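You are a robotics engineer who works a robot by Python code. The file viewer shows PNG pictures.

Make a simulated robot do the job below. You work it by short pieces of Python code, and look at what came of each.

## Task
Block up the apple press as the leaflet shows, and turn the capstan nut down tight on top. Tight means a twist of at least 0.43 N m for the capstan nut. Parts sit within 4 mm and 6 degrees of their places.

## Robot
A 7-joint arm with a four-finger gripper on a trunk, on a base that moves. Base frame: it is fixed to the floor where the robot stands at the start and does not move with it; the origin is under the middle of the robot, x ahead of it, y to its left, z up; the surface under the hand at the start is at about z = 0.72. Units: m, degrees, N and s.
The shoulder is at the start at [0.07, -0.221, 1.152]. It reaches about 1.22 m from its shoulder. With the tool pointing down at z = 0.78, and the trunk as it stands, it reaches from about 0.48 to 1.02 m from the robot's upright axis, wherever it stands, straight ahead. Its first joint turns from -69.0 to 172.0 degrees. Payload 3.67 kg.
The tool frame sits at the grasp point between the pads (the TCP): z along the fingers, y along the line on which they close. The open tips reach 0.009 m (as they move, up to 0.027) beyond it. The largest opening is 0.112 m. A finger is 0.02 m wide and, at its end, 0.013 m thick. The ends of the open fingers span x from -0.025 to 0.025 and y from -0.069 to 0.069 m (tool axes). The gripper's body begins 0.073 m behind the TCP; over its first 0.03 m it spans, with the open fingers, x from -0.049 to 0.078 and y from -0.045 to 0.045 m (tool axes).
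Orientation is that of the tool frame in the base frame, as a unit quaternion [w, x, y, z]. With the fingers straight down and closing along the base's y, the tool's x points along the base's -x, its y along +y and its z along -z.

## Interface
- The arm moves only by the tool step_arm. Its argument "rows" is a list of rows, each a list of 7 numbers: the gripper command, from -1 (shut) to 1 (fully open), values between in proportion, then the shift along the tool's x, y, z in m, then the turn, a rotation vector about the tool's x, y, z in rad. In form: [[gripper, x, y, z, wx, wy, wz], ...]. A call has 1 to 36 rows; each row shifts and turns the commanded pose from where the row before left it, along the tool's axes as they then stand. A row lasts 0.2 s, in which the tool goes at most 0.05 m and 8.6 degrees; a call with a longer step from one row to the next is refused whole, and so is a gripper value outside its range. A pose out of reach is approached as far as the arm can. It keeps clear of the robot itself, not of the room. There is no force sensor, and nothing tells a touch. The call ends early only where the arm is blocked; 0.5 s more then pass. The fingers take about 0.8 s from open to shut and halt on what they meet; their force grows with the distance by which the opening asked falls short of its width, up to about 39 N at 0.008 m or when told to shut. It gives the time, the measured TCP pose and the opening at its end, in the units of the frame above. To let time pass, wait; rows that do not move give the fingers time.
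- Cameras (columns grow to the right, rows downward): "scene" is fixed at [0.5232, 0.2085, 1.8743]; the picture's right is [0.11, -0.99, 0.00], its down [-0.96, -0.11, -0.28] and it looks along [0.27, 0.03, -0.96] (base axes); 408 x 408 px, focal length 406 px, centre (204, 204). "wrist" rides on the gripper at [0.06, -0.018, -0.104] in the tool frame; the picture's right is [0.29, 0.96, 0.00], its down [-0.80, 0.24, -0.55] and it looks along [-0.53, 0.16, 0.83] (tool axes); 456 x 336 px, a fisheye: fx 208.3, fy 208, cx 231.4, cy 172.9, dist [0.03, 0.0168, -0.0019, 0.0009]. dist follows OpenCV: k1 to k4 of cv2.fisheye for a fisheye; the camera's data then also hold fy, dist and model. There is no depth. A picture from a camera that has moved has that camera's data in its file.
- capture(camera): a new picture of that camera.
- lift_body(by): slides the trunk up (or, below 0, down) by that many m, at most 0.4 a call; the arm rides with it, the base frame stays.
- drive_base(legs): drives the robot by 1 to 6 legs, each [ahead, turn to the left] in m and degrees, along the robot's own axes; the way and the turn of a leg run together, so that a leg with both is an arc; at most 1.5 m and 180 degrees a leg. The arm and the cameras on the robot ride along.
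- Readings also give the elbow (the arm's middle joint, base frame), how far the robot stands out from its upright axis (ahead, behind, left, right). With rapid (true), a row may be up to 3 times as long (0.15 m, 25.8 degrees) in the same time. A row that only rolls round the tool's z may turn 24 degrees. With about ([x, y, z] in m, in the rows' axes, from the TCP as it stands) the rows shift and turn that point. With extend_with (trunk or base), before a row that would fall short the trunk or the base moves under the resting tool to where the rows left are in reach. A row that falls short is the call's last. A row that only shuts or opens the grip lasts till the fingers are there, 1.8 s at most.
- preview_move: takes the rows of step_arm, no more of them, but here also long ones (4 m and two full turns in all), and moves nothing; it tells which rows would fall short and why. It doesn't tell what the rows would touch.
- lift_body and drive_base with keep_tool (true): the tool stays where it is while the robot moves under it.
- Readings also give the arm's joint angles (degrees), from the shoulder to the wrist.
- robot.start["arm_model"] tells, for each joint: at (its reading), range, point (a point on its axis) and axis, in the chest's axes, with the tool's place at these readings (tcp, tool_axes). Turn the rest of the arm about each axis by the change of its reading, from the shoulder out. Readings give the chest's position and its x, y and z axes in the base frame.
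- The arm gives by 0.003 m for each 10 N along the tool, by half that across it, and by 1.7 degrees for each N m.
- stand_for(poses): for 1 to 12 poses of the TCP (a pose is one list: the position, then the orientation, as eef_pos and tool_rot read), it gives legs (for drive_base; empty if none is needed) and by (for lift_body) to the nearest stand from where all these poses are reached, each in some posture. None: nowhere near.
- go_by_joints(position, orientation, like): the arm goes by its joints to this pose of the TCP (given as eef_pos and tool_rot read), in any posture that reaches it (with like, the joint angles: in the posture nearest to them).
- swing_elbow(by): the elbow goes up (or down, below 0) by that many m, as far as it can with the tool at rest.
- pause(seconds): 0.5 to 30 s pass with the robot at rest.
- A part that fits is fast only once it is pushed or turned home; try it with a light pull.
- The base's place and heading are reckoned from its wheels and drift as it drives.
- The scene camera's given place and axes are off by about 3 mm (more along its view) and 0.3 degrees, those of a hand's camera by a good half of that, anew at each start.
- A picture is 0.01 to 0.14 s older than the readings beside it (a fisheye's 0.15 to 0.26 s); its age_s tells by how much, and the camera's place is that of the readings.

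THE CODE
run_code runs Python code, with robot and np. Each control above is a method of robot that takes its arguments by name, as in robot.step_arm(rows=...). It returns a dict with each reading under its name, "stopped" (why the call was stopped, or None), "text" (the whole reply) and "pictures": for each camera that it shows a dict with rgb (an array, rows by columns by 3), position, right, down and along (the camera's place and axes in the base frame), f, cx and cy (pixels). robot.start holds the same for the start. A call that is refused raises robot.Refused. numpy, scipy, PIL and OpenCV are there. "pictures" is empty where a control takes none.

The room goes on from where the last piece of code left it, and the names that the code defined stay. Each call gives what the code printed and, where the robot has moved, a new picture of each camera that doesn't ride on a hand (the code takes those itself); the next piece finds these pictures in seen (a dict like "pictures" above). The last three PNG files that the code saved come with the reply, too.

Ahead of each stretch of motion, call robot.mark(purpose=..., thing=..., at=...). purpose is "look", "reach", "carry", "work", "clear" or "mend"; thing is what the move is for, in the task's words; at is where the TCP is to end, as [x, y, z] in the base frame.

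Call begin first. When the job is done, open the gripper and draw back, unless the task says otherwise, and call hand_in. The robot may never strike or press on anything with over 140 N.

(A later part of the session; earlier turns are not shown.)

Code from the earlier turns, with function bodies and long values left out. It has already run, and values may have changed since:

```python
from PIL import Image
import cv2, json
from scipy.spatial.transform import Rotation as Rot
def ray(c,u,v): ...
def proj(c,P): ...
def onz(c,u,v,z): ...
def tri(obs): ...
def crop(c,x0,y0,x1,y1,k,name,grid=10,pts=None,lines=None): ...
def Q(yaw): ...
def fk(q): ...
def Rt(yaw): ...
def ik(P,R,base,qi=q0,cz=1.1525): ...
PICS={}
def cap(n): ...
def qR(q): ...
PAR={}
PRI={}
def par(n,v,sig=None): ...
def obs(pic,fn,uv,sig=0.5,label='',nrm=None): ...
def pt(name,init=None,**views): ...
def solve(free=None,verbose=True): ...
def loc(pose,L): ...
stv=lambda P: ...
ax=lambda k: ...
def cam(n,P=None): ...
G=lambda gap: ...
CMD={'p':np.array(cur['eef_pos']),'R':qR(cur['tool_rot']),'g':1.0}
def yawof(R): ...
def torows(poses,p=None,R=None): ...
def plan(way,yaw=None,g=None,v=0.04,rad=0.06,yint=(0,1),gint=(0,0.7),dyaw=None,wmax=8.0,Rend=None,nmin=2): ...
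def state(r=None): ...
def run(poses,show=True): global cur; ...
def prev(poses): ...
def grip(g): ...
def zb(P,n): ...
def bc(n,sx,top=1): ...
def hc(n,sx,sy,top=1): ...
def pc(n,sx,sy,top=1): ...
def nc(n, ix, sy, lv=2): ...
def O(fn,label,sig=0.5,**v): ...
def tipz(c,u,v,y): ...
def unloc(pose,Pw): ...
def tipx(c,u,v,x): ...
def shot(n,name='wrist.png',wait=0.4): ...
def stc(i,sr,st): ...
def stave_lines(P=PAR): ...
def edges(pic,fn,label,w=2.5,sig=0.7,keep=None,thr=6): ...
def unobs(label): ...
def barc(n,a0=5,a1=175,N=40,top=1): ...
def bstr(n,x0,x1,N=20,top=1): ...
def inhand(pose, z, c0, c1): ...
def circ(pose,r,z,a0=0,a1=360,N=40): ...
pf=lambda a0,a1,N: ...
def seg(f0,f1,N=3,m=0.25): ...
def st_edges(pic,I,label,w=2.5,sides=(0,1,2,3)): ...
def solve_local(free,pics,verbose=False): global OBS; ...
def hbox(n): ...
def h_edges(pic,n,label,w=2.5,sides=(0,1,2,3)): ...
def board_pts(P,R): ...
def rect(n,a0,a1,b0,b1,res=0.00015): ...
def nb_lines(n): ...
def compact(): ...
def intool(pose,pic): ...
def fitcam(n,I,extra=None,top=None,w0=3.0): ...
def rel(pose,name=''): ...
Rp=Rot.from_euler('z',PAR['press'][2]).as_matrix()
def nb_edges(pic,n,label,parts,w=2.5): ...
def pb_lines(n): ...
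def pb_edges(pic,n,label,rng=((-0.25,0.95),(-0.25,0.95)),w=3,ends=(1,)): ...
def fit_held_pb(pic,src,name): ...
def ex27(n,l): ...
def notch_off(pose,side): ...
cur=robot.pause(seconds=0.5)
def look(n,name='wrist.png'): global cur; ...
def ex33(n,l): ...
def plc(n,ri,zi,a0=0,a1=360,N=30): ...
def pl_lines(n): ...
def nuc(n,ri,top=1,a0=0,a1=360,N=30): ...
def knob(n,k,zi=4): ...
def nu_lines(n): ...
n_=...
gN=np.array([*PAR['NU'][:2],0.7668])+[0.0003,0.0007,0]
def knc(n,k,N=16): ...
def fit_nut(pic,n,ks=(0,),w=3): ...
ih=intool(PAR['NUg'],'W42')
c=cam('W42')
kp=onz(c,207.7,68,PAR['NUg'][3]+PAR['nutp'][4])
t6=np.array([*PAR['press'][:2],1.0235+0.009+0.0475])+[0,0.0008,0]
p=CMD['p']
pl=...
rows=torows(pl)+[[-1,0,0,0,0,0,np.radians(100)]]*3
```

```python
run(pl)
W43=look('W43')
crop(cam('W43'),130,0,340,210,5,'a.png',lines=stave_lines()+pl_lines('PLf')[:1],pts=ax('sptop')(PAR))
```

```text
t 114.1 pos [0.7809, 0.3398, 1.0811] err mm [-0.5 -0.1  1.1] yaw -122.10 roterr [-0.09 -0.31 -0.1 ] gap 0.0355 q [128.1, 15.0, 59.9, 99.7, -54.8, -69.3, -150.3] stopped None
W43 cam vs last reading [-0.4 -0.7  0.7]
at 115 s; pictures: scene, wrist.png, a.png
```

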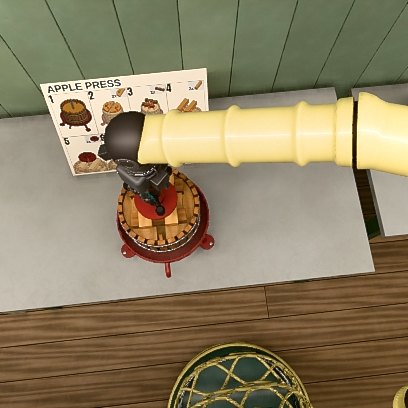

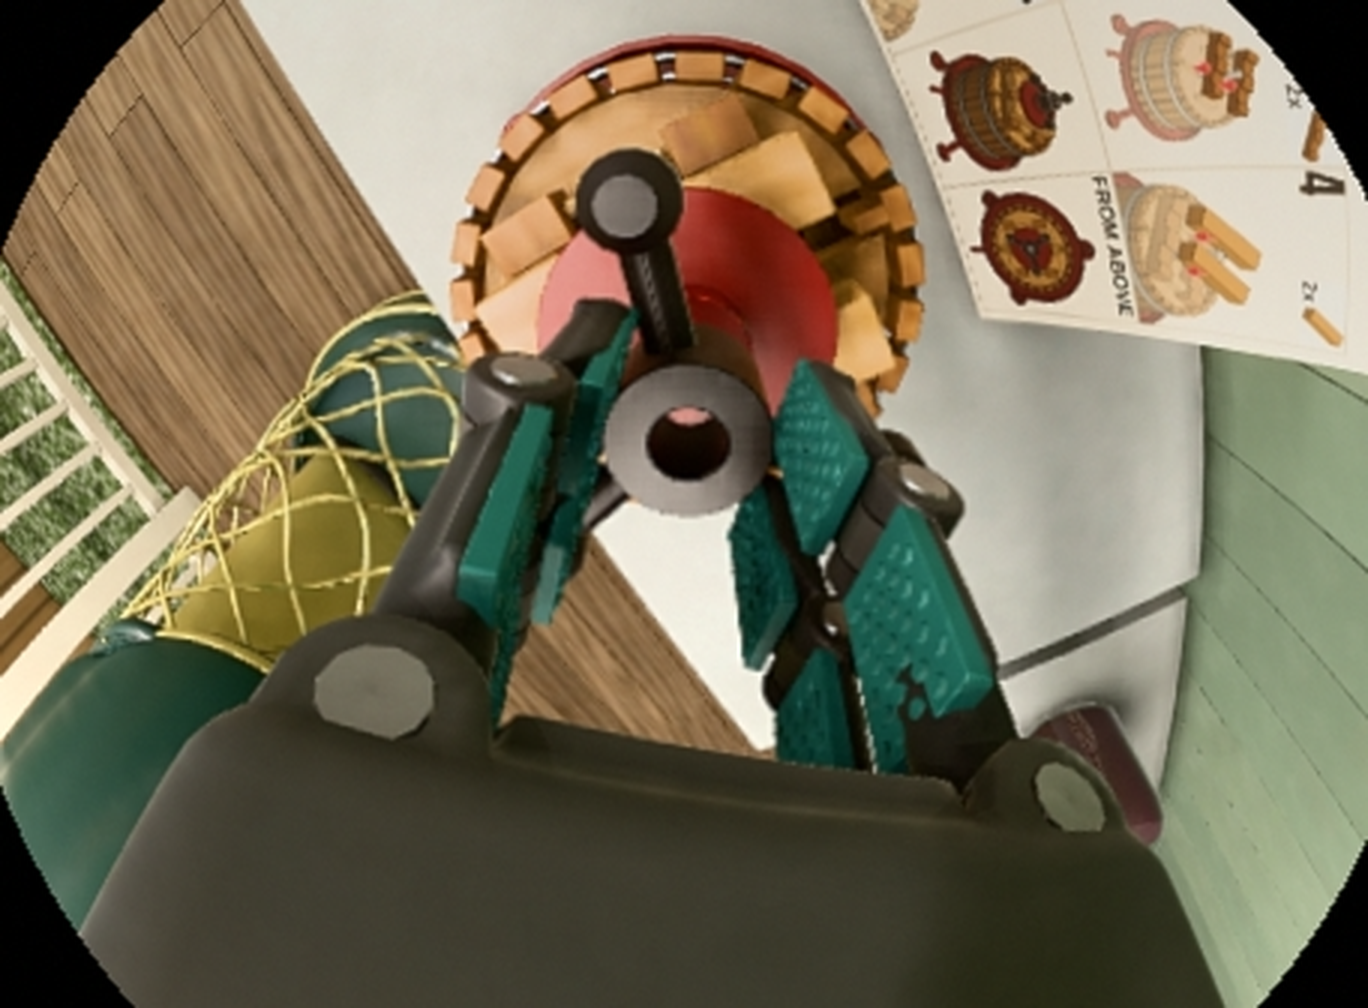

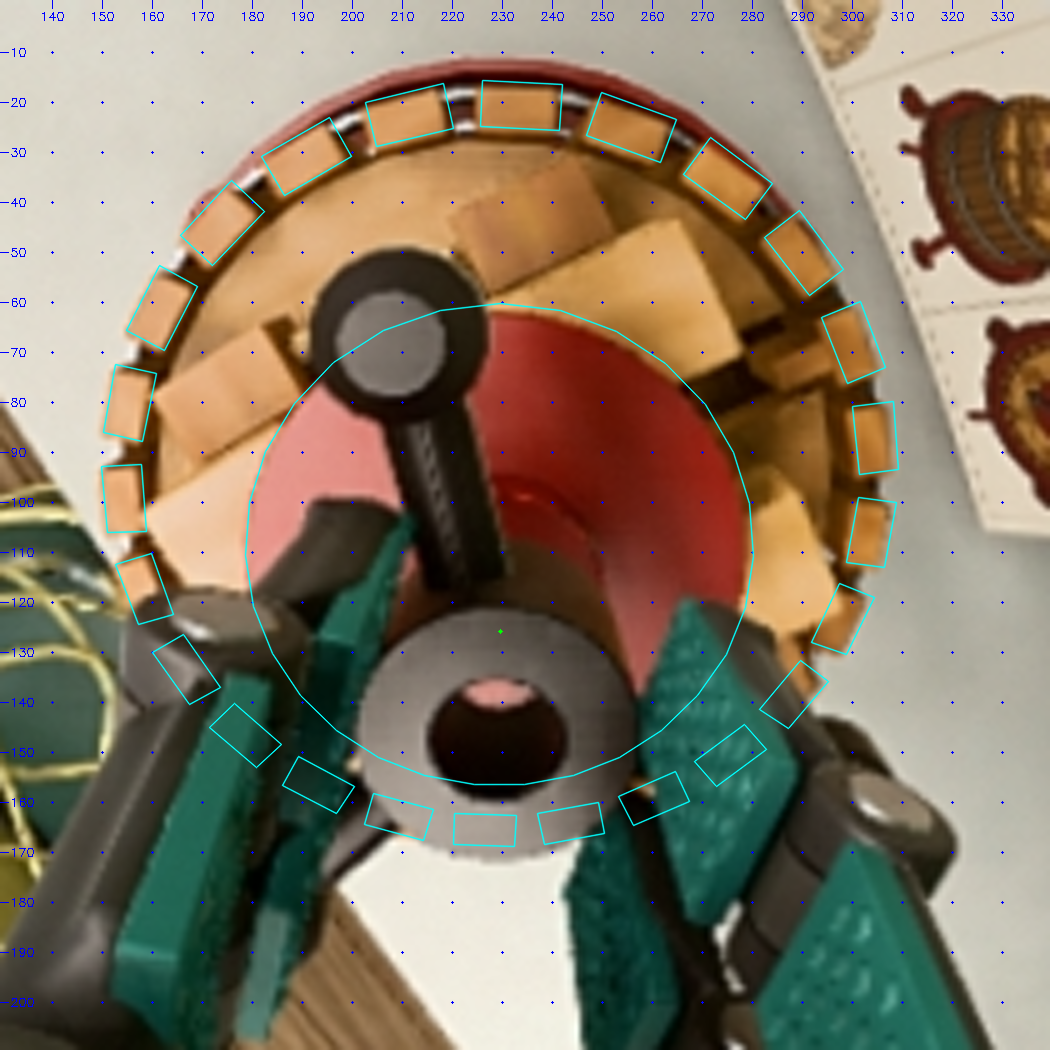

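```python
fitcam('W43',list(range(9,23)),w0=2.5)
N43=inhand(PAR['NUg'][:3],PAR['NUg'][3],'W42','W43');q,a=rel(N43)
Image.fromarray(rect('W43',0.20,0.425,0.0,0.29,0.00022)).save('b.png')
p=CMD['p'].copy();sh=Rp@[-q[0],-q[1],0]*0.8;zoff=p[2]-q[2]   # aim height minus the nut's underside
run(plan([p+sh+[0,0,-0.004],p+sh+[0,0,1.0165-q[2]]],v=0.006,rad=0.002))
for i in range(4):
    if cur['eef_pos'][2]-CMD['p'][2]>0.0025: break
    run(plan([CMD['p']+[0,0,-0.003]],v=0.004,nmin=1))
print('aimed underside',CMD['p'][2]-zoff)
W44=look('W44')
fitcam('W44',list(range(9,23)),w0=2.5)
par('N44',inhand(PAR['NUg'][:3],PAR['NUg'][3],'W42','W44'));rel(PAR['N44'],'rigid')
crop(cam('W44'),130,0,340,210,5,'a.png',lines=stave_lines()+nu_lines('N44'),pts=ax('sptop')(PAR))
```

```text
d_W43 [0.0016 0.0007 0.0001 0.0008 0.0004 0.0006]
 in press frame [0.0012 0.0002 1.0345] turn -14.29
t 115.7 pos [0.7809, 0.339, 1.07] err mm [ 0.5 -0.6  8. ] yaw -122.10 roterr [-0.09 -0.31 -0.1 ] gap 0.0355 q [127.6, 14.8, 59.3, 100.2, -55.4, -68.3, -149.8] stopped None
aimed underside 1.0165
W44 cam vs last reading [-0.9  0.7 -0.7]
d_W44 [ 0.0009 -0.001   0.001  -0.0003  0.001  -0.0009]
rigid in press frame [-0.     -0.0006  1.0228] turn -14.30
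at 116 s; pictures: scene, b.png, wrist.png, a.png
```

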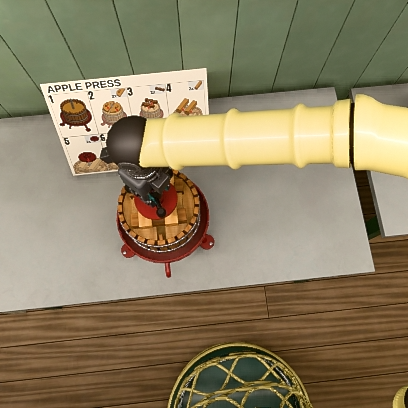

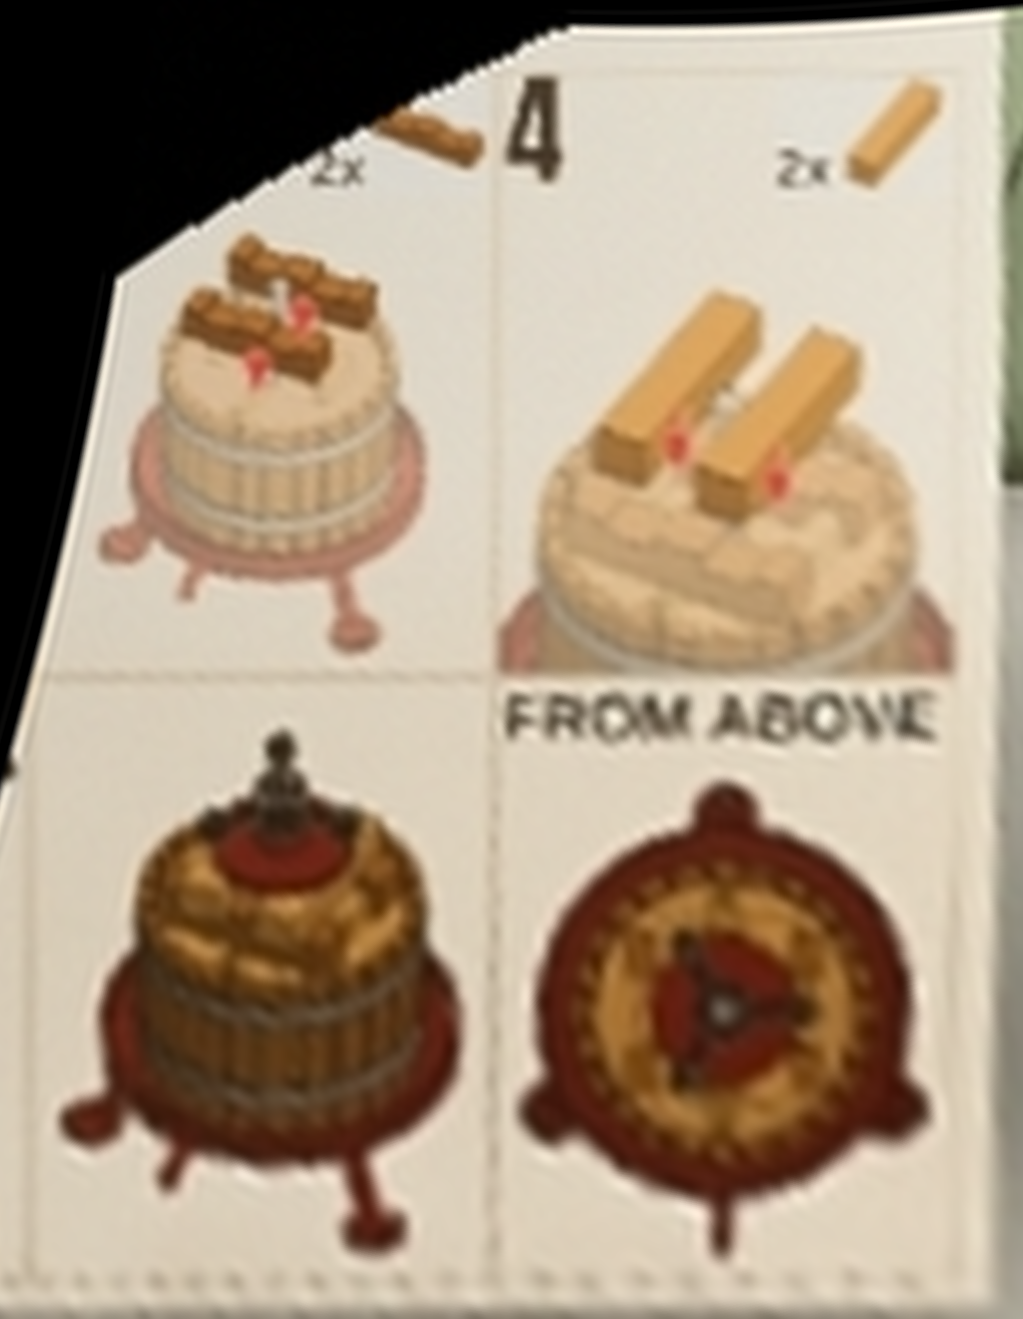

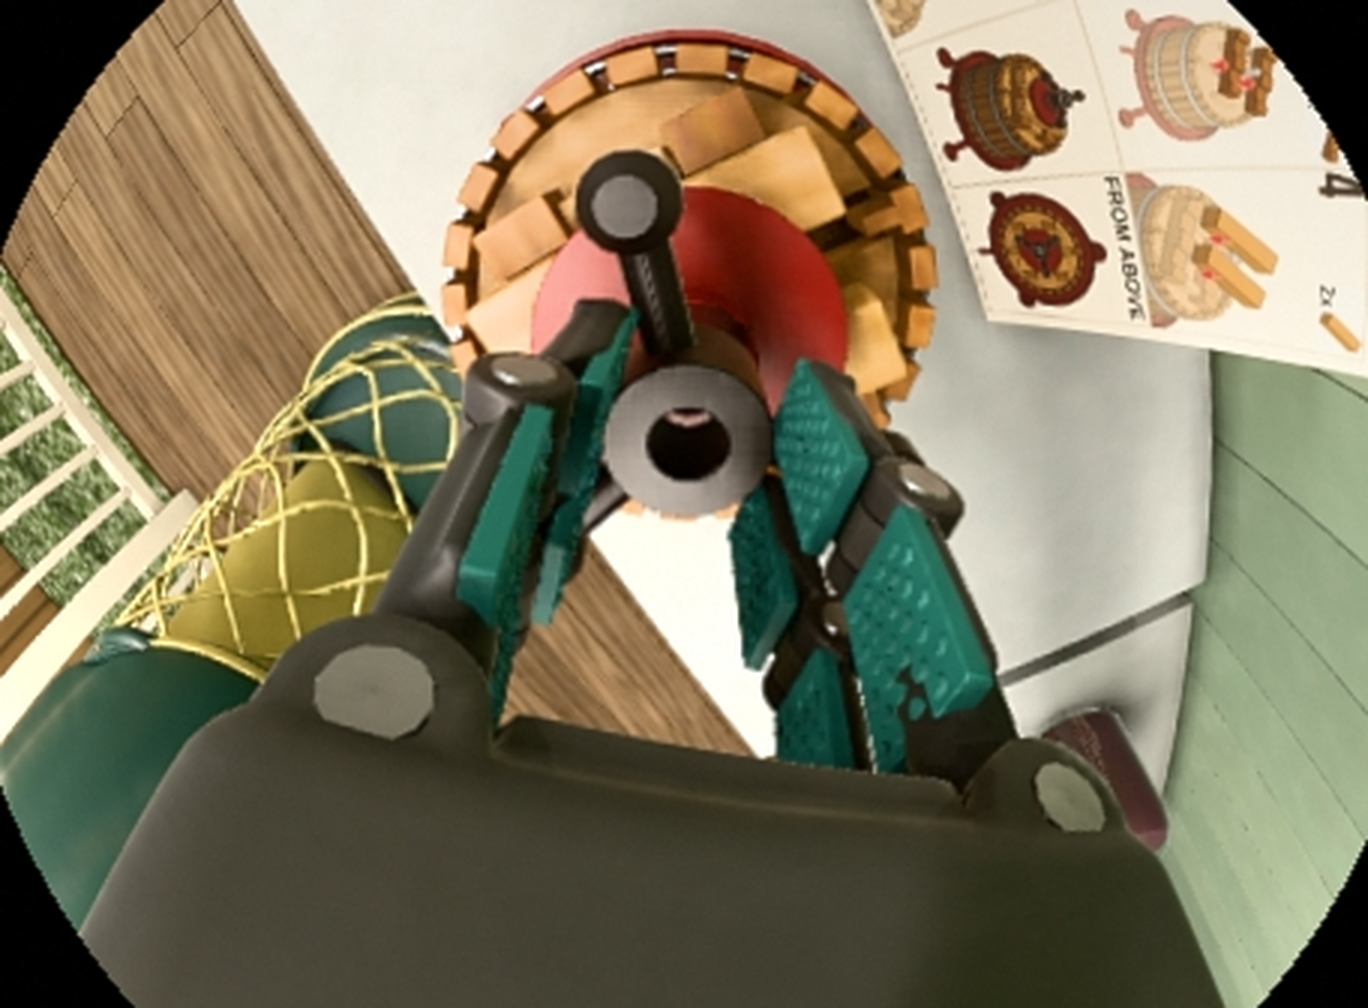

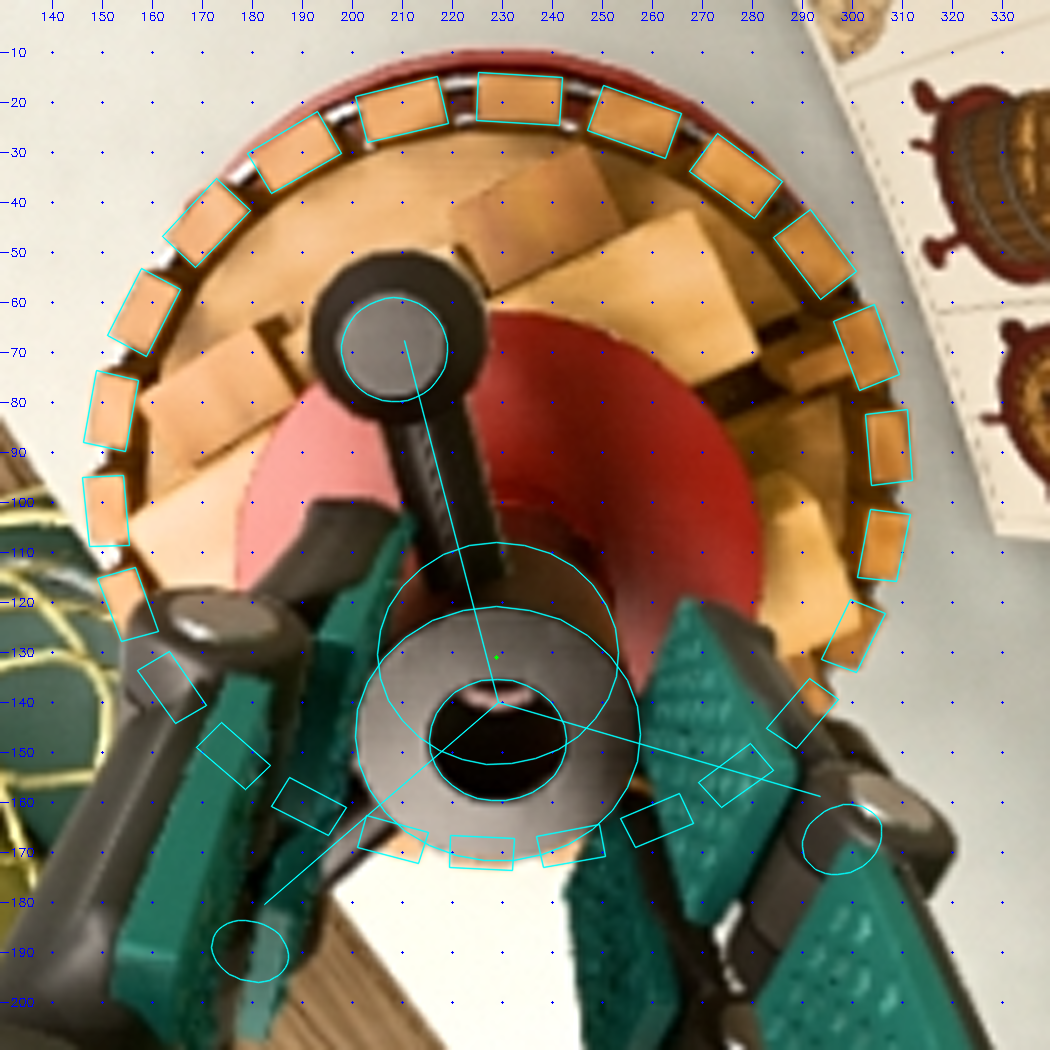

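```python
robot.mark(purpose='work',thing='capstan nut',at=[float(CMD['p'][0]),float(CMD['p'][1]),1.052])
def roll(deg,step=20,g=None):
    # pure roll about the tool's axis; positive = clockwise seen from above
    n=int(np.ceil(abs(deg)/step))+1;w=np.ones(n);w[0]=w[-1]=0.5;a=np.cumsum(w)/w.sum()*deg
    return [(CMD['p'].copy(),CMD['R']@Rot.from_euler('z',x,degrees=True).as_matrix(),CMD['g'] if g is None else g) for x in a]
TURN=0
run(roll(120,15));TURN+=120
W45=look('W45');state()
fitcam('W45',list(range(1,15)),w0=2.5)
par('N45',inhand(PAR['NUg'][:3],PAR['NUg'][3],'W42','W45'));rel(PAR['N45'],'rigid')
crop(cam('W45'),130,0,340,210,5,'a.png',lines=stave_lines()+nu_lines('N45'),pts=ax('sptop')(PAR))
```

```text
t 118.4 pos [0.7823, 0.3401, 1.0674] err mm [1.9 0.5 5.4] yaw 117.90 roterr [-0.18 -0.29 -0.1 ] gap 0.0355 q [142.9, 1.2, 38.2, 100.0, -29.2, -53.6, -48.3] stopped None
W45 cam vs last reading [-0.6 -0.   0.5]
t 118.9 pos [0.7823, 0.3401, 1.0674] err mm [1.9 0.5 5.4] yaw 117.90 roterr [-0.18 -0.29 -0.1 ] gap 0.0355 q [142.9, 1.2, 38.2, 100.0, -29.2, -53.6, -48.3] stopped None
d_W45 [-0.     -0.0008  0.0006 -0.0008  0.0005  0.0007]
rigid in press frame [0.0003 0.     1.021 ] turn -44.35
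at 119 s; pictures: scene, wrist.png, a.png
```

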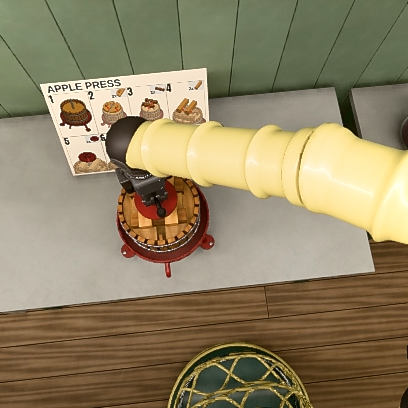

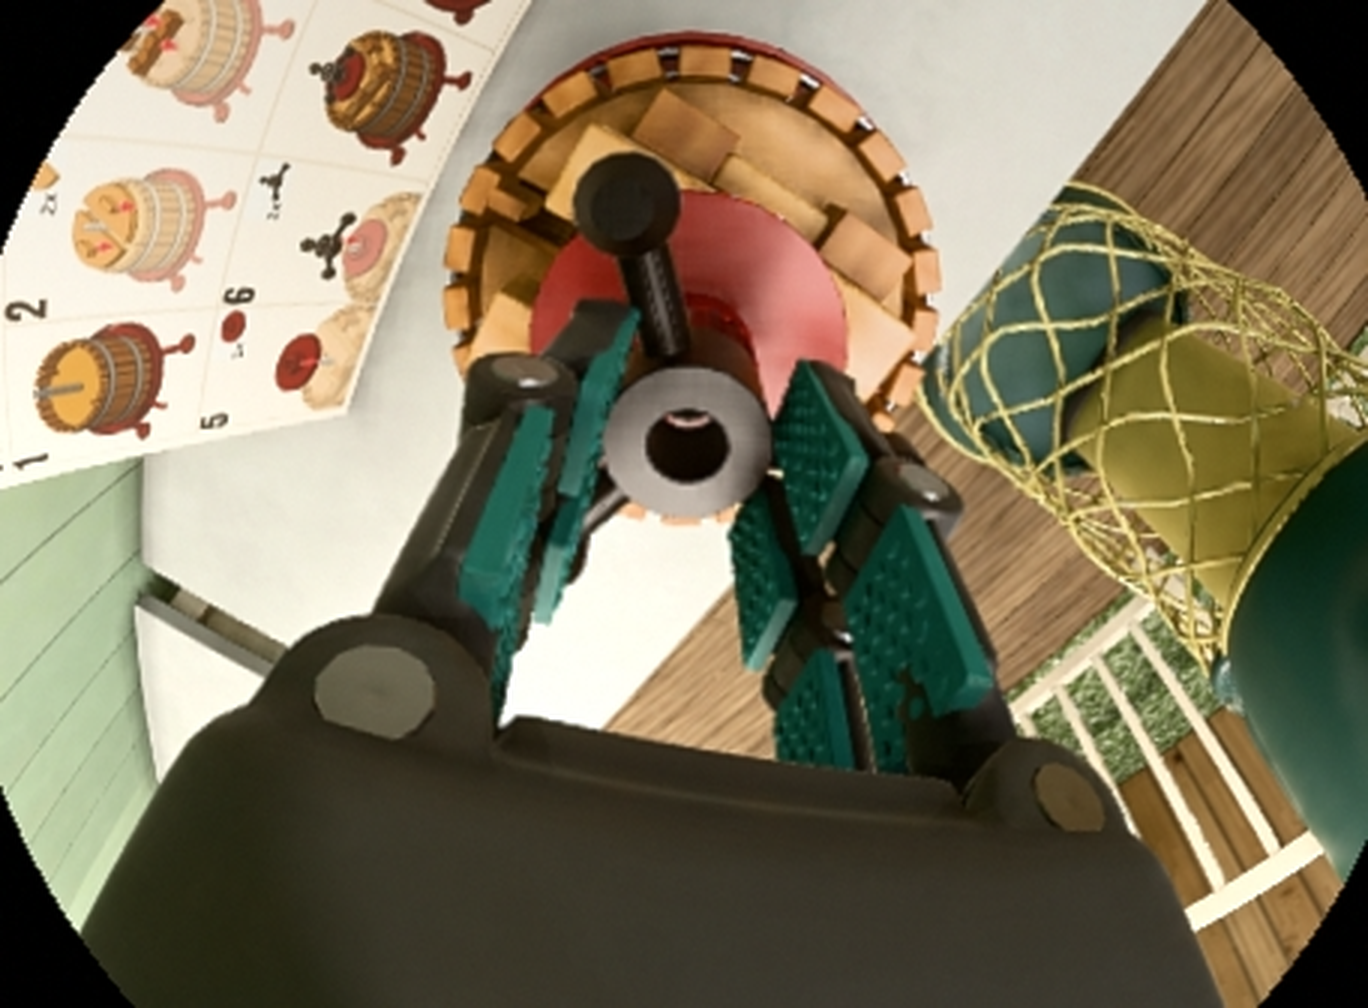

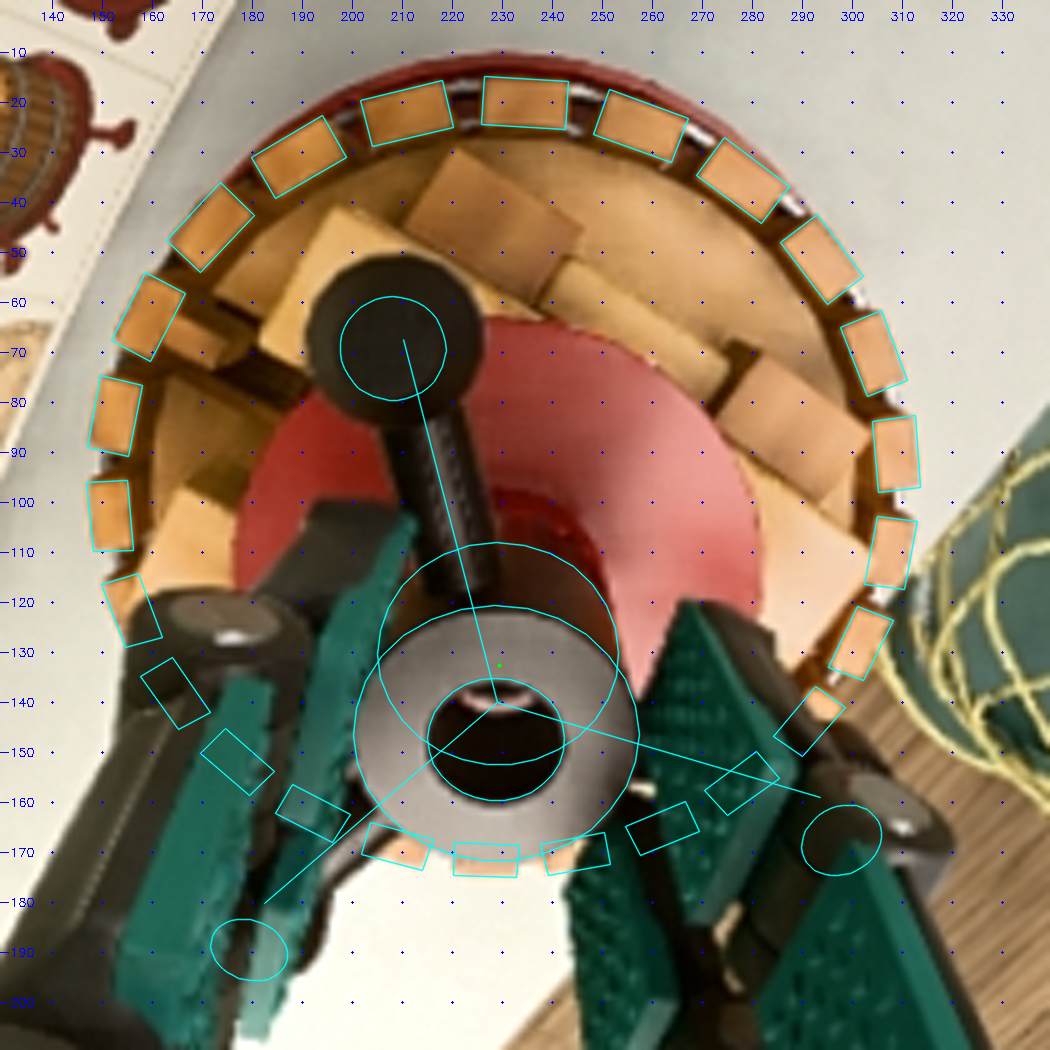

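```python
PAR['nutp'][3]=0.0528
for n,pic in(('N44','W44'),('N45','W45')):
    fit_nut(pic,n,ks=(),w=2.5);rel(PAR[n],n);print(intool(PAR[n],pic))
Image.fromarray(rect('W45',0.0,0.225,0.0,0.15,0.00015)).save('b.png')
Image.fromarray(np.hstack([cv2.resize(PICS[n]['rgb'][115:178,197:262],None,fx=8,fy=8,interpolation=cv2.INTER_CUBIC) for n in('W43','W44','W45')])).save('a.png')
```

```text
N44 in press frame [-0.0002 -0.0007  1.023 ] turn -15.03
(array([-0.0002,  0.0003,  0.0474]), np.float64(208.96463392592034))
N45 in press frame [-0.0002  0.001   1.0203] turn -36.85
(array([-0.0012,  0.0003,  0.0482]), np.float64(-142.85114348003768))
at 119 s; pictures: b.png, a.png
```

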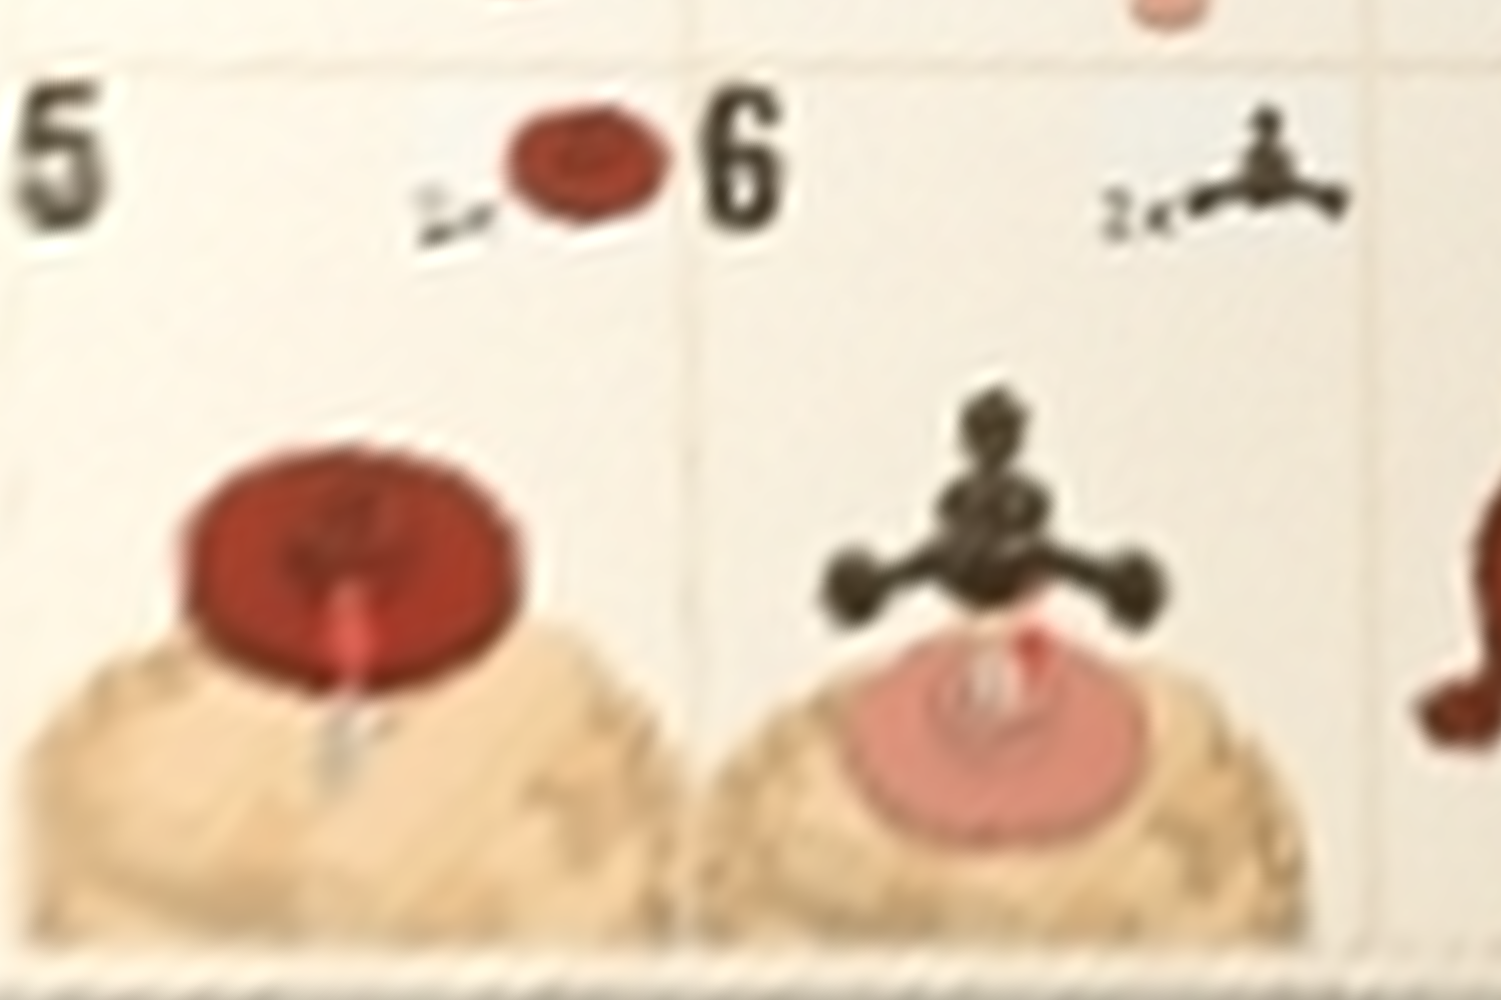

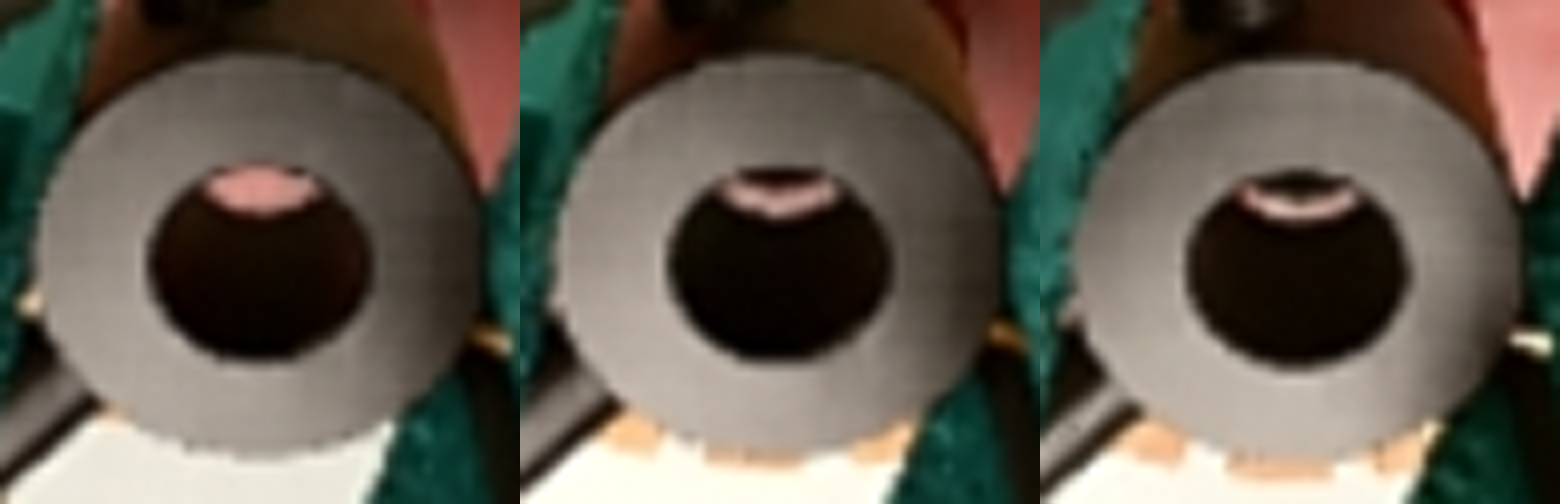

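```python
for d in(180,240): prev(roll(d))
run(roll(180,20));TURN+=180
W46=look('W46');state()
fitcam('W46',[13,14,15,16,17,18,19,20,21,22,23,1,2],w0=2.5)
par('N46',inhand(PAR['NUg'][:3],PAR['NUg'][3],'W42','W46'));rel(PAR['N46'],'rigid')
fit_nut('W46','N46',ks=(),w=2.5);rel(PAR['N46']);print(intool(PAR['N46'],'W46'))
Image.fromarray(np.hstack([cv2.resize(PICS[n]['rgb'][45:178,185:262],None,fx=6,fy=6,interpolation=cv2.INTER_CUBIC) for n in('W44','W45','W46')])).save('a.png')
```

```text
10 rows; every row is in reach
13 rows; every row is in reach
t 121.2 pos [0.7825, 0.3386, 1.0662] err mm [ 2.1 -1.   4.2] yaw -61.75 roterr [-0.22 -0.14  0.25] gap 0.0355 q [150.8, -11.9, 24.6, 100.1, -3.3, -48.8, 110.6] stopped None
W46 cam vs last reading [-1.5  0.7  0.5]
t 121.7 pos [0.7826, 0.3386, 1.0662] err mm [ 2.2 -1.   4.2] yaw -61.75 roterr [-0.22 -0.14  0.25] gap 0.0355 q [150.8, -11.9, 24.6, 100.1, -3.3, -48.8, 110.7] stopped None
d_W46 [-0.     -0.0003 -0.0001  0.0002  0.0001 -0.0001]
rigid in press frame [-0.     -0.0002  1.019 ] turn -44.03
 in press frame [-0.0001 -0.0002  1.0199] turn -44.02
(array([-0.    ,  0.0002,  0.0467]), np.float64(209.62529830359847))
at 122 s; pictures: scene, wrist.png, a.png
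```

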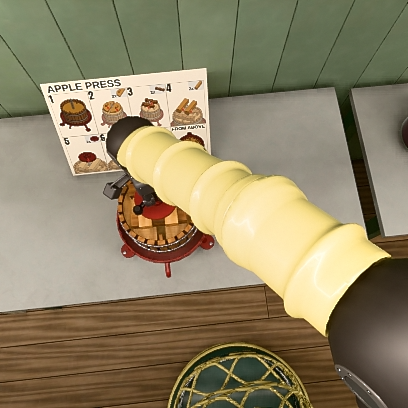

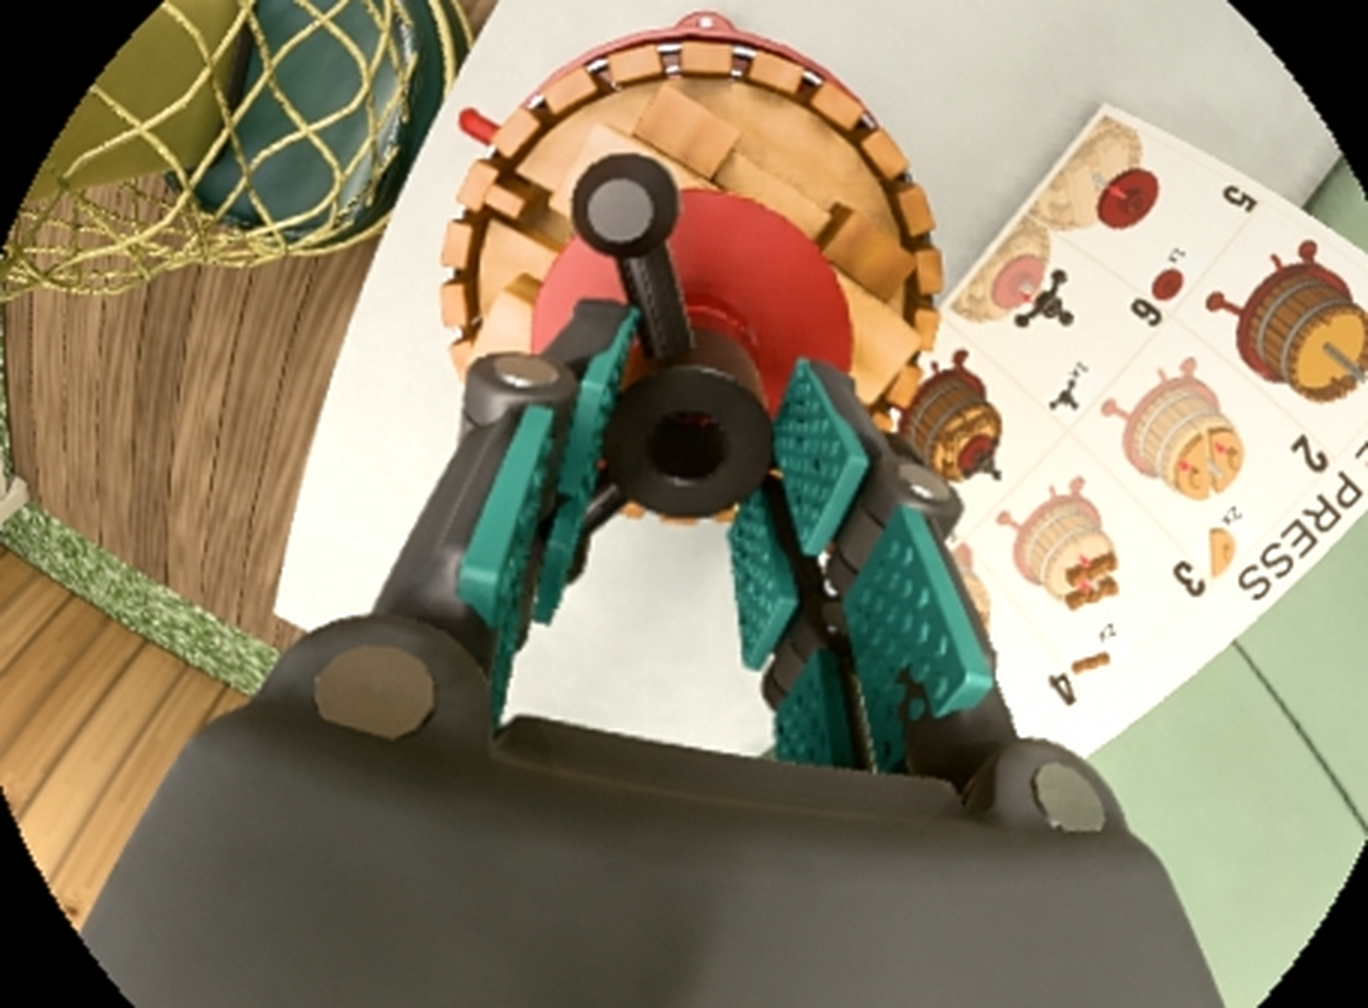

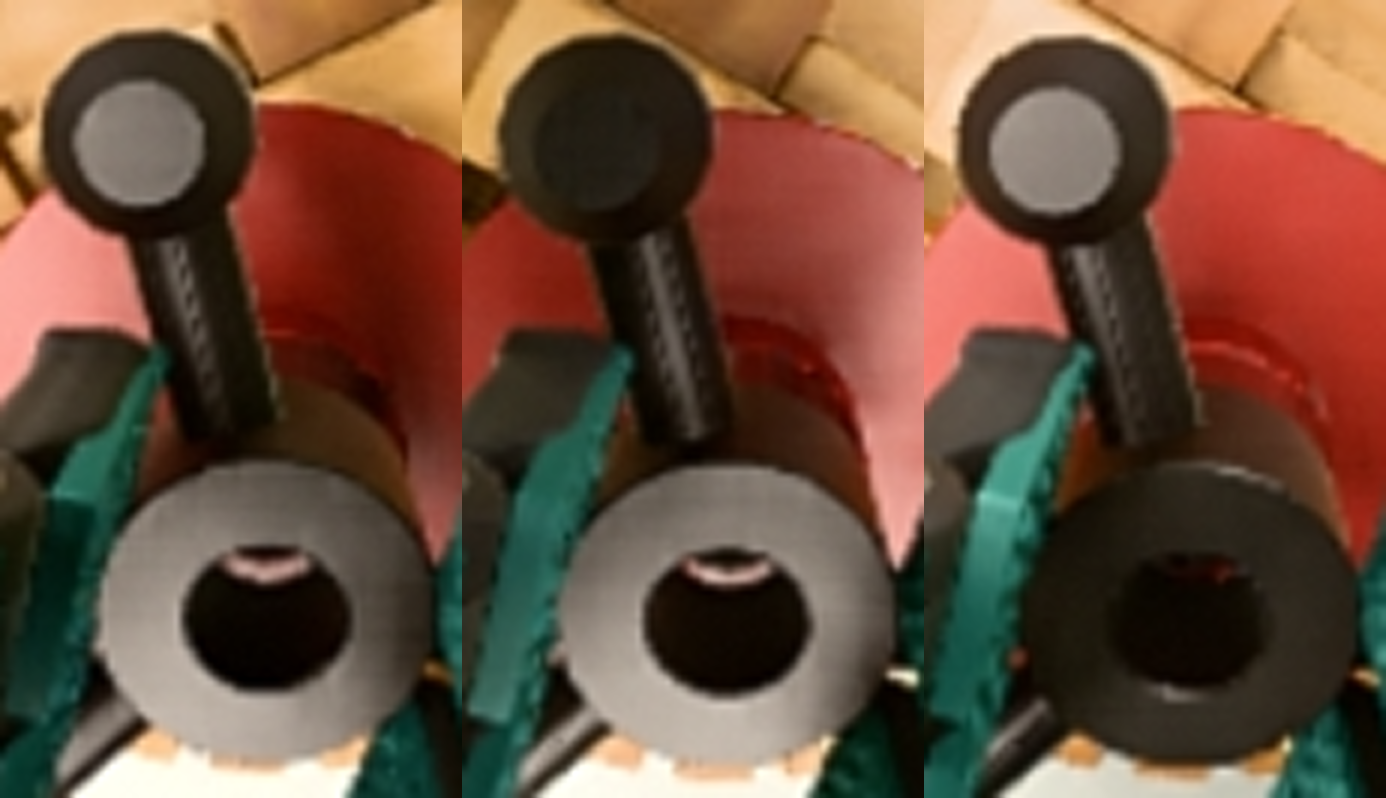

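```python
run(roll(60,20));TURN+=60
def hold(dz=0,deg=0,g=None,n=1):
    return [(CMD['p']+[0,0,dz*(i+1)/n],CMD['R']@Rot.from_euler('z',deg*(i+1)/n,degrees=True).as_matrix(),CMD['g'] if g is None else g) for i in range(n)]
def chain(*steps):
    sv=dict(CMD);out=[]
    for f in steps:
        o=f();out+=o;CMD['p'],CMD['R'],CMD['g']=o[-1]
    CMD.update(sv);return out
zn=1.0195-0.0007      # the nut's underside now
zgrip=lambda zn: zn+0.0475-0.0010   # aim height for a grip of about 8 mm
run(hold(zgrip(zn)-CMD['p'][2]),show=False)
grip(G(0.050))
back=chain(lambda:hold(0.013,n=2),lambda:roll(-360,23))
prev(back);run(back)
W47=look('W47')
fitcam('W47',list(range(9,23)),w0=2.5)
par('N47',[*PAR['press'][:2],PAR['N44'][2],zn]);PRI['N47']=(PAR['N47'].copy(),np.array([.0005,.0005,.1,.003]))
PAR['N47'][2]=PRI['N47'][0][2]=inhand(PAR['NUg'][:3],PAR['NUg'][3],'W42','W47')[2]
print(fit_nut('W47','N47',ks=(0,),w=2.5));rel(PAR['N47']);print(intool(PAR['N47'],'W47'))
crop(cam('W47'),130,0,340,210,5,'a.png',lines=stave_lines()+nu_lines('N47'),pts=ax('sptop')(PAR))
```

```text
t 123.0 pos [0.7812, 0.3392, 1.0644] err mm [ 0.8 -0.4  2.4] yaw -121.85 roterr [-0.04 -0.16  0.15] gap 0.0353 q [151.5, -13.3, 23.4, 100.3, -0.6, -48.3, 168.6] stopped None
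t 124.1 pos [0.7797, 0.34, 1.0662] err mm [-0.7  0.4  0.9] yaw -122.10 roterr [ 0.01 -0.26 -0.1 ] gap 0.0499 q [151.6, -13.5, 23.4, 100.2, -0.3, -48.5, 168.8] stopped None
19 rows; every row is in reach
t 128.4 pos [0.7804, 0.3397, 1.0803] err mm [-0.   0.1  2. ] yaw -122.26 roterr [-0.04 -0.16 -0.26] gap 0.0499 q [111.5, 20.7, 80.5, 99.8, -70.6, -85.3, -141.6] stopped None
W47 cam vs last reading [-0.5 -0.2 -0.9]
d_W47 [0.0006 0.0005 0.0006 0.0005 0.0006 0.0006]
[22, 20, 16]
 in press frame [-0.0001 -0.0007  1.0182] turn -13.66
(array([-0.0008,  0.0015,  0.0617]), np.float64(210.5932851764436))
at 129 s; pictures: scene, wrist.png, a.png
```

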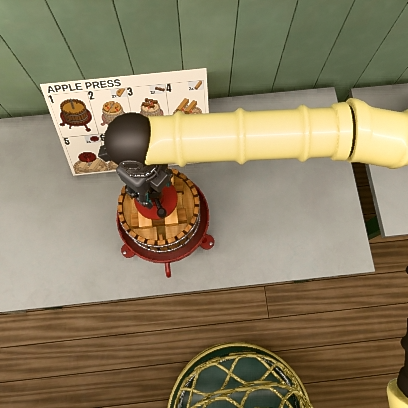

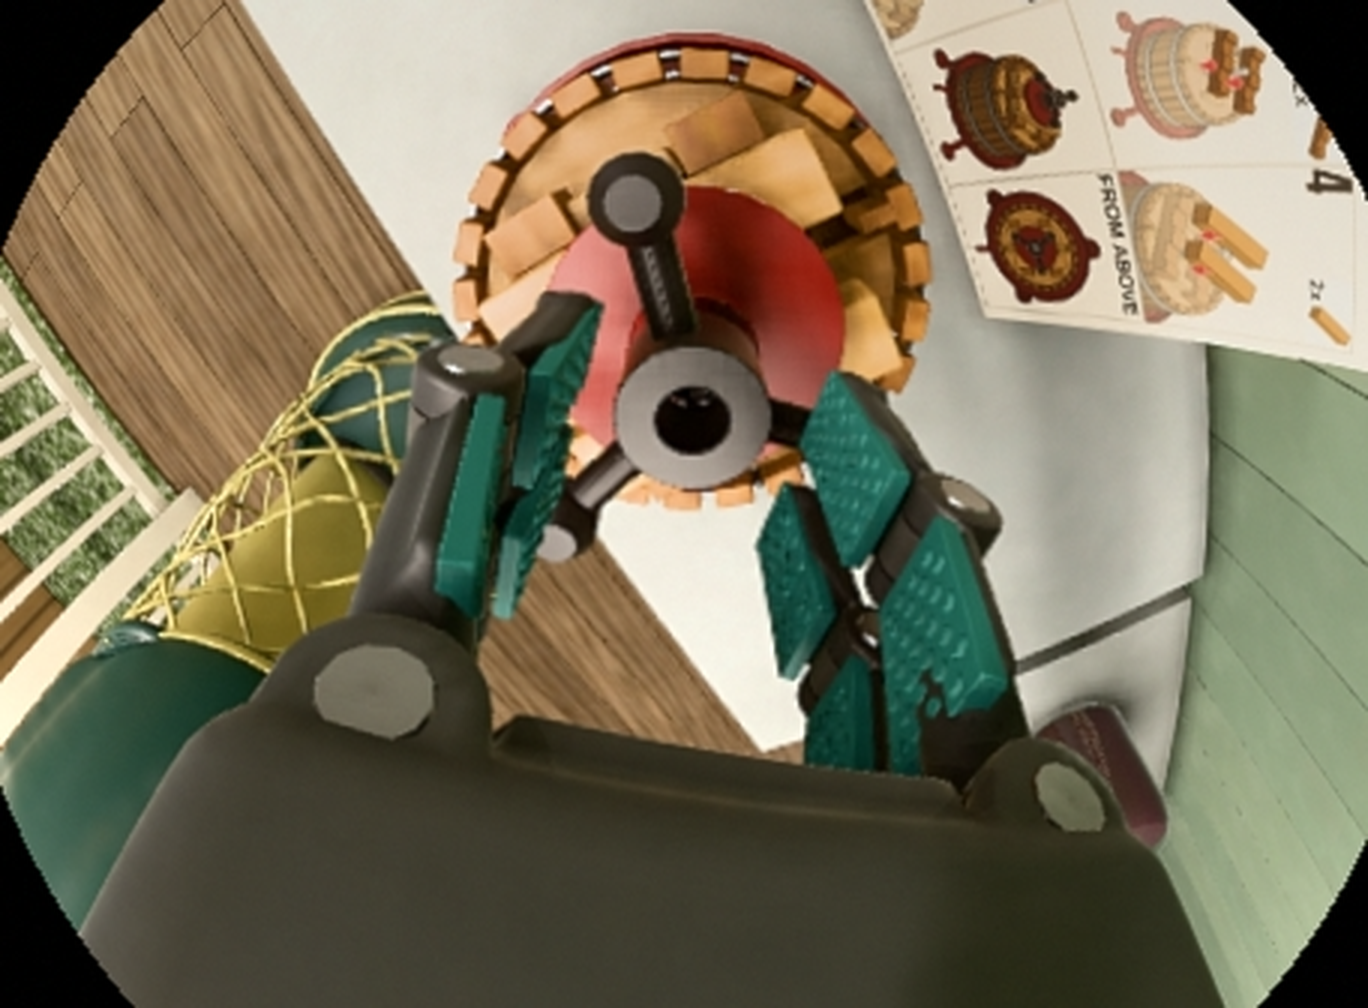

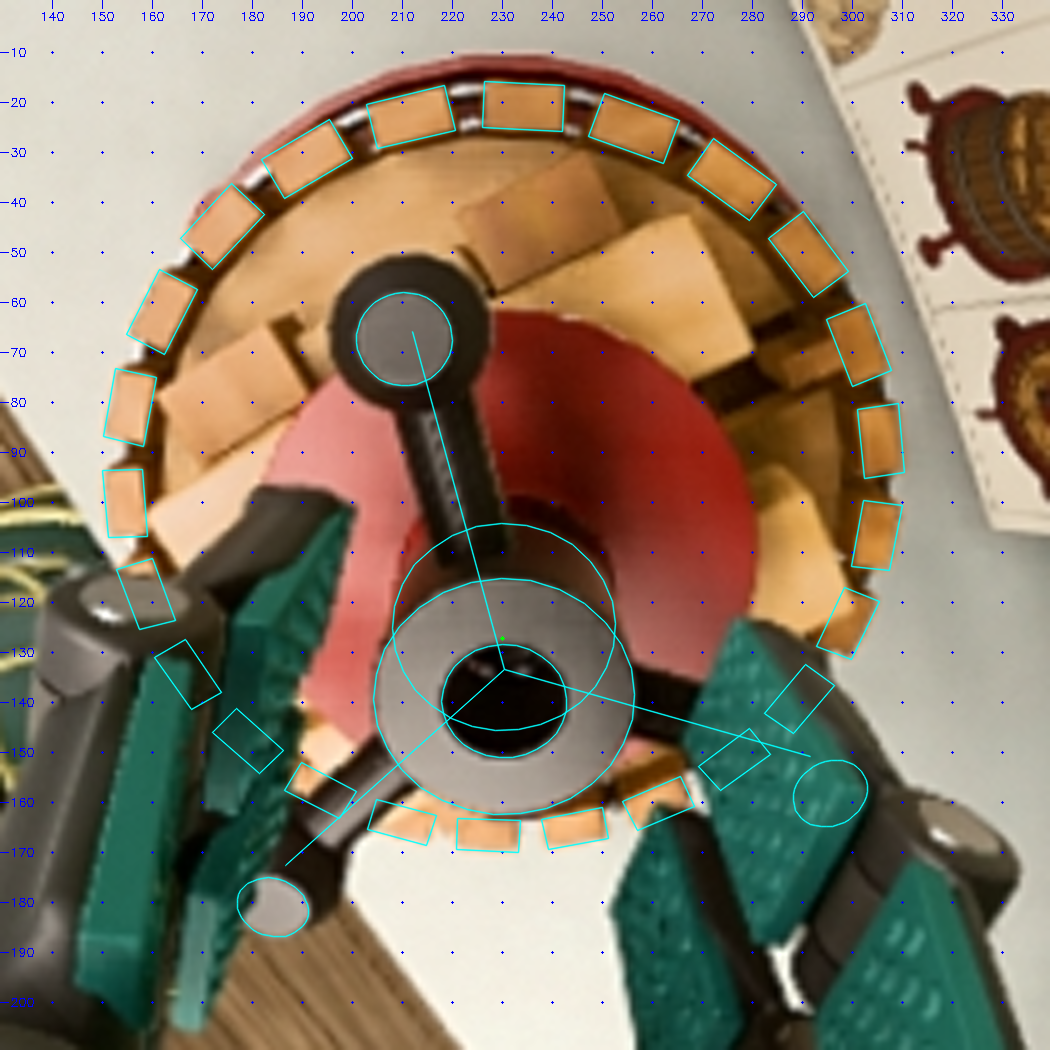

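```python
AXY=np.array([0.7812,0.3392])
def to(z,n=2): return [(CMD['p']+(np.array([*AXY,z])-CMD['p'])*(i+1)/n,CMD['R'],CMD['g']) for i in range(n)]
def nutfit(n,I):
    fitcam(n,I,w0=2.5);g=inhand(PAR['NUg'][:3],PAR['NUg'][3],'W42',n)
    par('N'+n,[*PAR['press'][:2],g[2],zn]);PRI['N'+n]=(PAR['N'+n].copy(),np.array([.0004,.0004,.1,.003]))
    fit_nut(n,'N'+n,ks=(0,),w=2.5);q,a=rel(PAR['N'+n],'nut');print(intool(PAR['N'+n],n));return q[2]
zn=1.0182
run(to(zgrip(zn)),show=False);grip(-1)
fw=chain(lambda:hold(-0.003,6),lambda:roll(354,23));prev(fw);run(fw);TURN+=360
zn-=0.0043
run(hold(zgrip(zn)-CMD['p'][2]),show=False) if abs(zgrip(zn)-CMD['p'][2])>0.0015 else None
grip(G(0.050))
back=chain(lambda:to(zgrip(zn)+0.013),lambda:roll(-360,23));prev(back);run(back);print(cur['elbow'])
W48=look('W48');zn=nutfit('W48',list(range(9,23)))
crop(cam('W48'),130,0,340,210,5,'a.png',lines=stave_lines()+nu_lines('NW48'),pts=ax('sptop')(PAR))
```

```text
t 130.7 pos [0.7818, 0.3378, 1.0656] err mm [ 0.6 -1.4  0.9] yaw -122.36 roterr [-0.04 -0.16 -0.36] gap 0.0358 q [111.1, 20.8, 79.7, 100.2, -71.2, -84.2, -141.4] stopped None
18 rows; every row is in reach
t 134.7 pos [0.782, 0.3397, 1.062] err mm [0.8 0.5 0.3] yaw -122.20 roterr [ 0.1   0.06 -0.2 ] gap 0.035 q [149.9, -10.7, 25.6, 100.3, -5.3, -48.1, 172.6] stopped None
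t 135.3 pos [0.7821, 0.3399, 1.0619] err mm [0.9 0.7 0.2] yaw -122.36 roterr [-0.13 -0.47 -0.36] gap 0.0502 q [150.1, -11.2, 25.4, 100.4, -5.4, -48.1, 172.9] stopped None
19 rows; every row is in reach
t 139.7 pos [0.7819, 0.3387, 1.0744] err mm [ 0.7 -0.5  1. ] yaw -121.85 roterr [ 0.07 -0.36  0.15] gap 0.0502 q [110.3, 20.9, 81.2, 100.1, -72.0, -85.6, -141.6] stopped None
[0.8006, -0.1414, 1.3196]
W48 cam vs last reading [-0.4  0.2 -1.1]
d_W48 [ 0.0004  0.0007  0.001   0.0004  0.0009 -0.0004]
nut in press frame [-0.0002 -0.0006  1.0141] turn -11.56
(array([-0.0013,  0.0002,  0.0602]), np.float64(212.28206222278044))
at 140 s; pictures: scene, wrist.png, a.png
```

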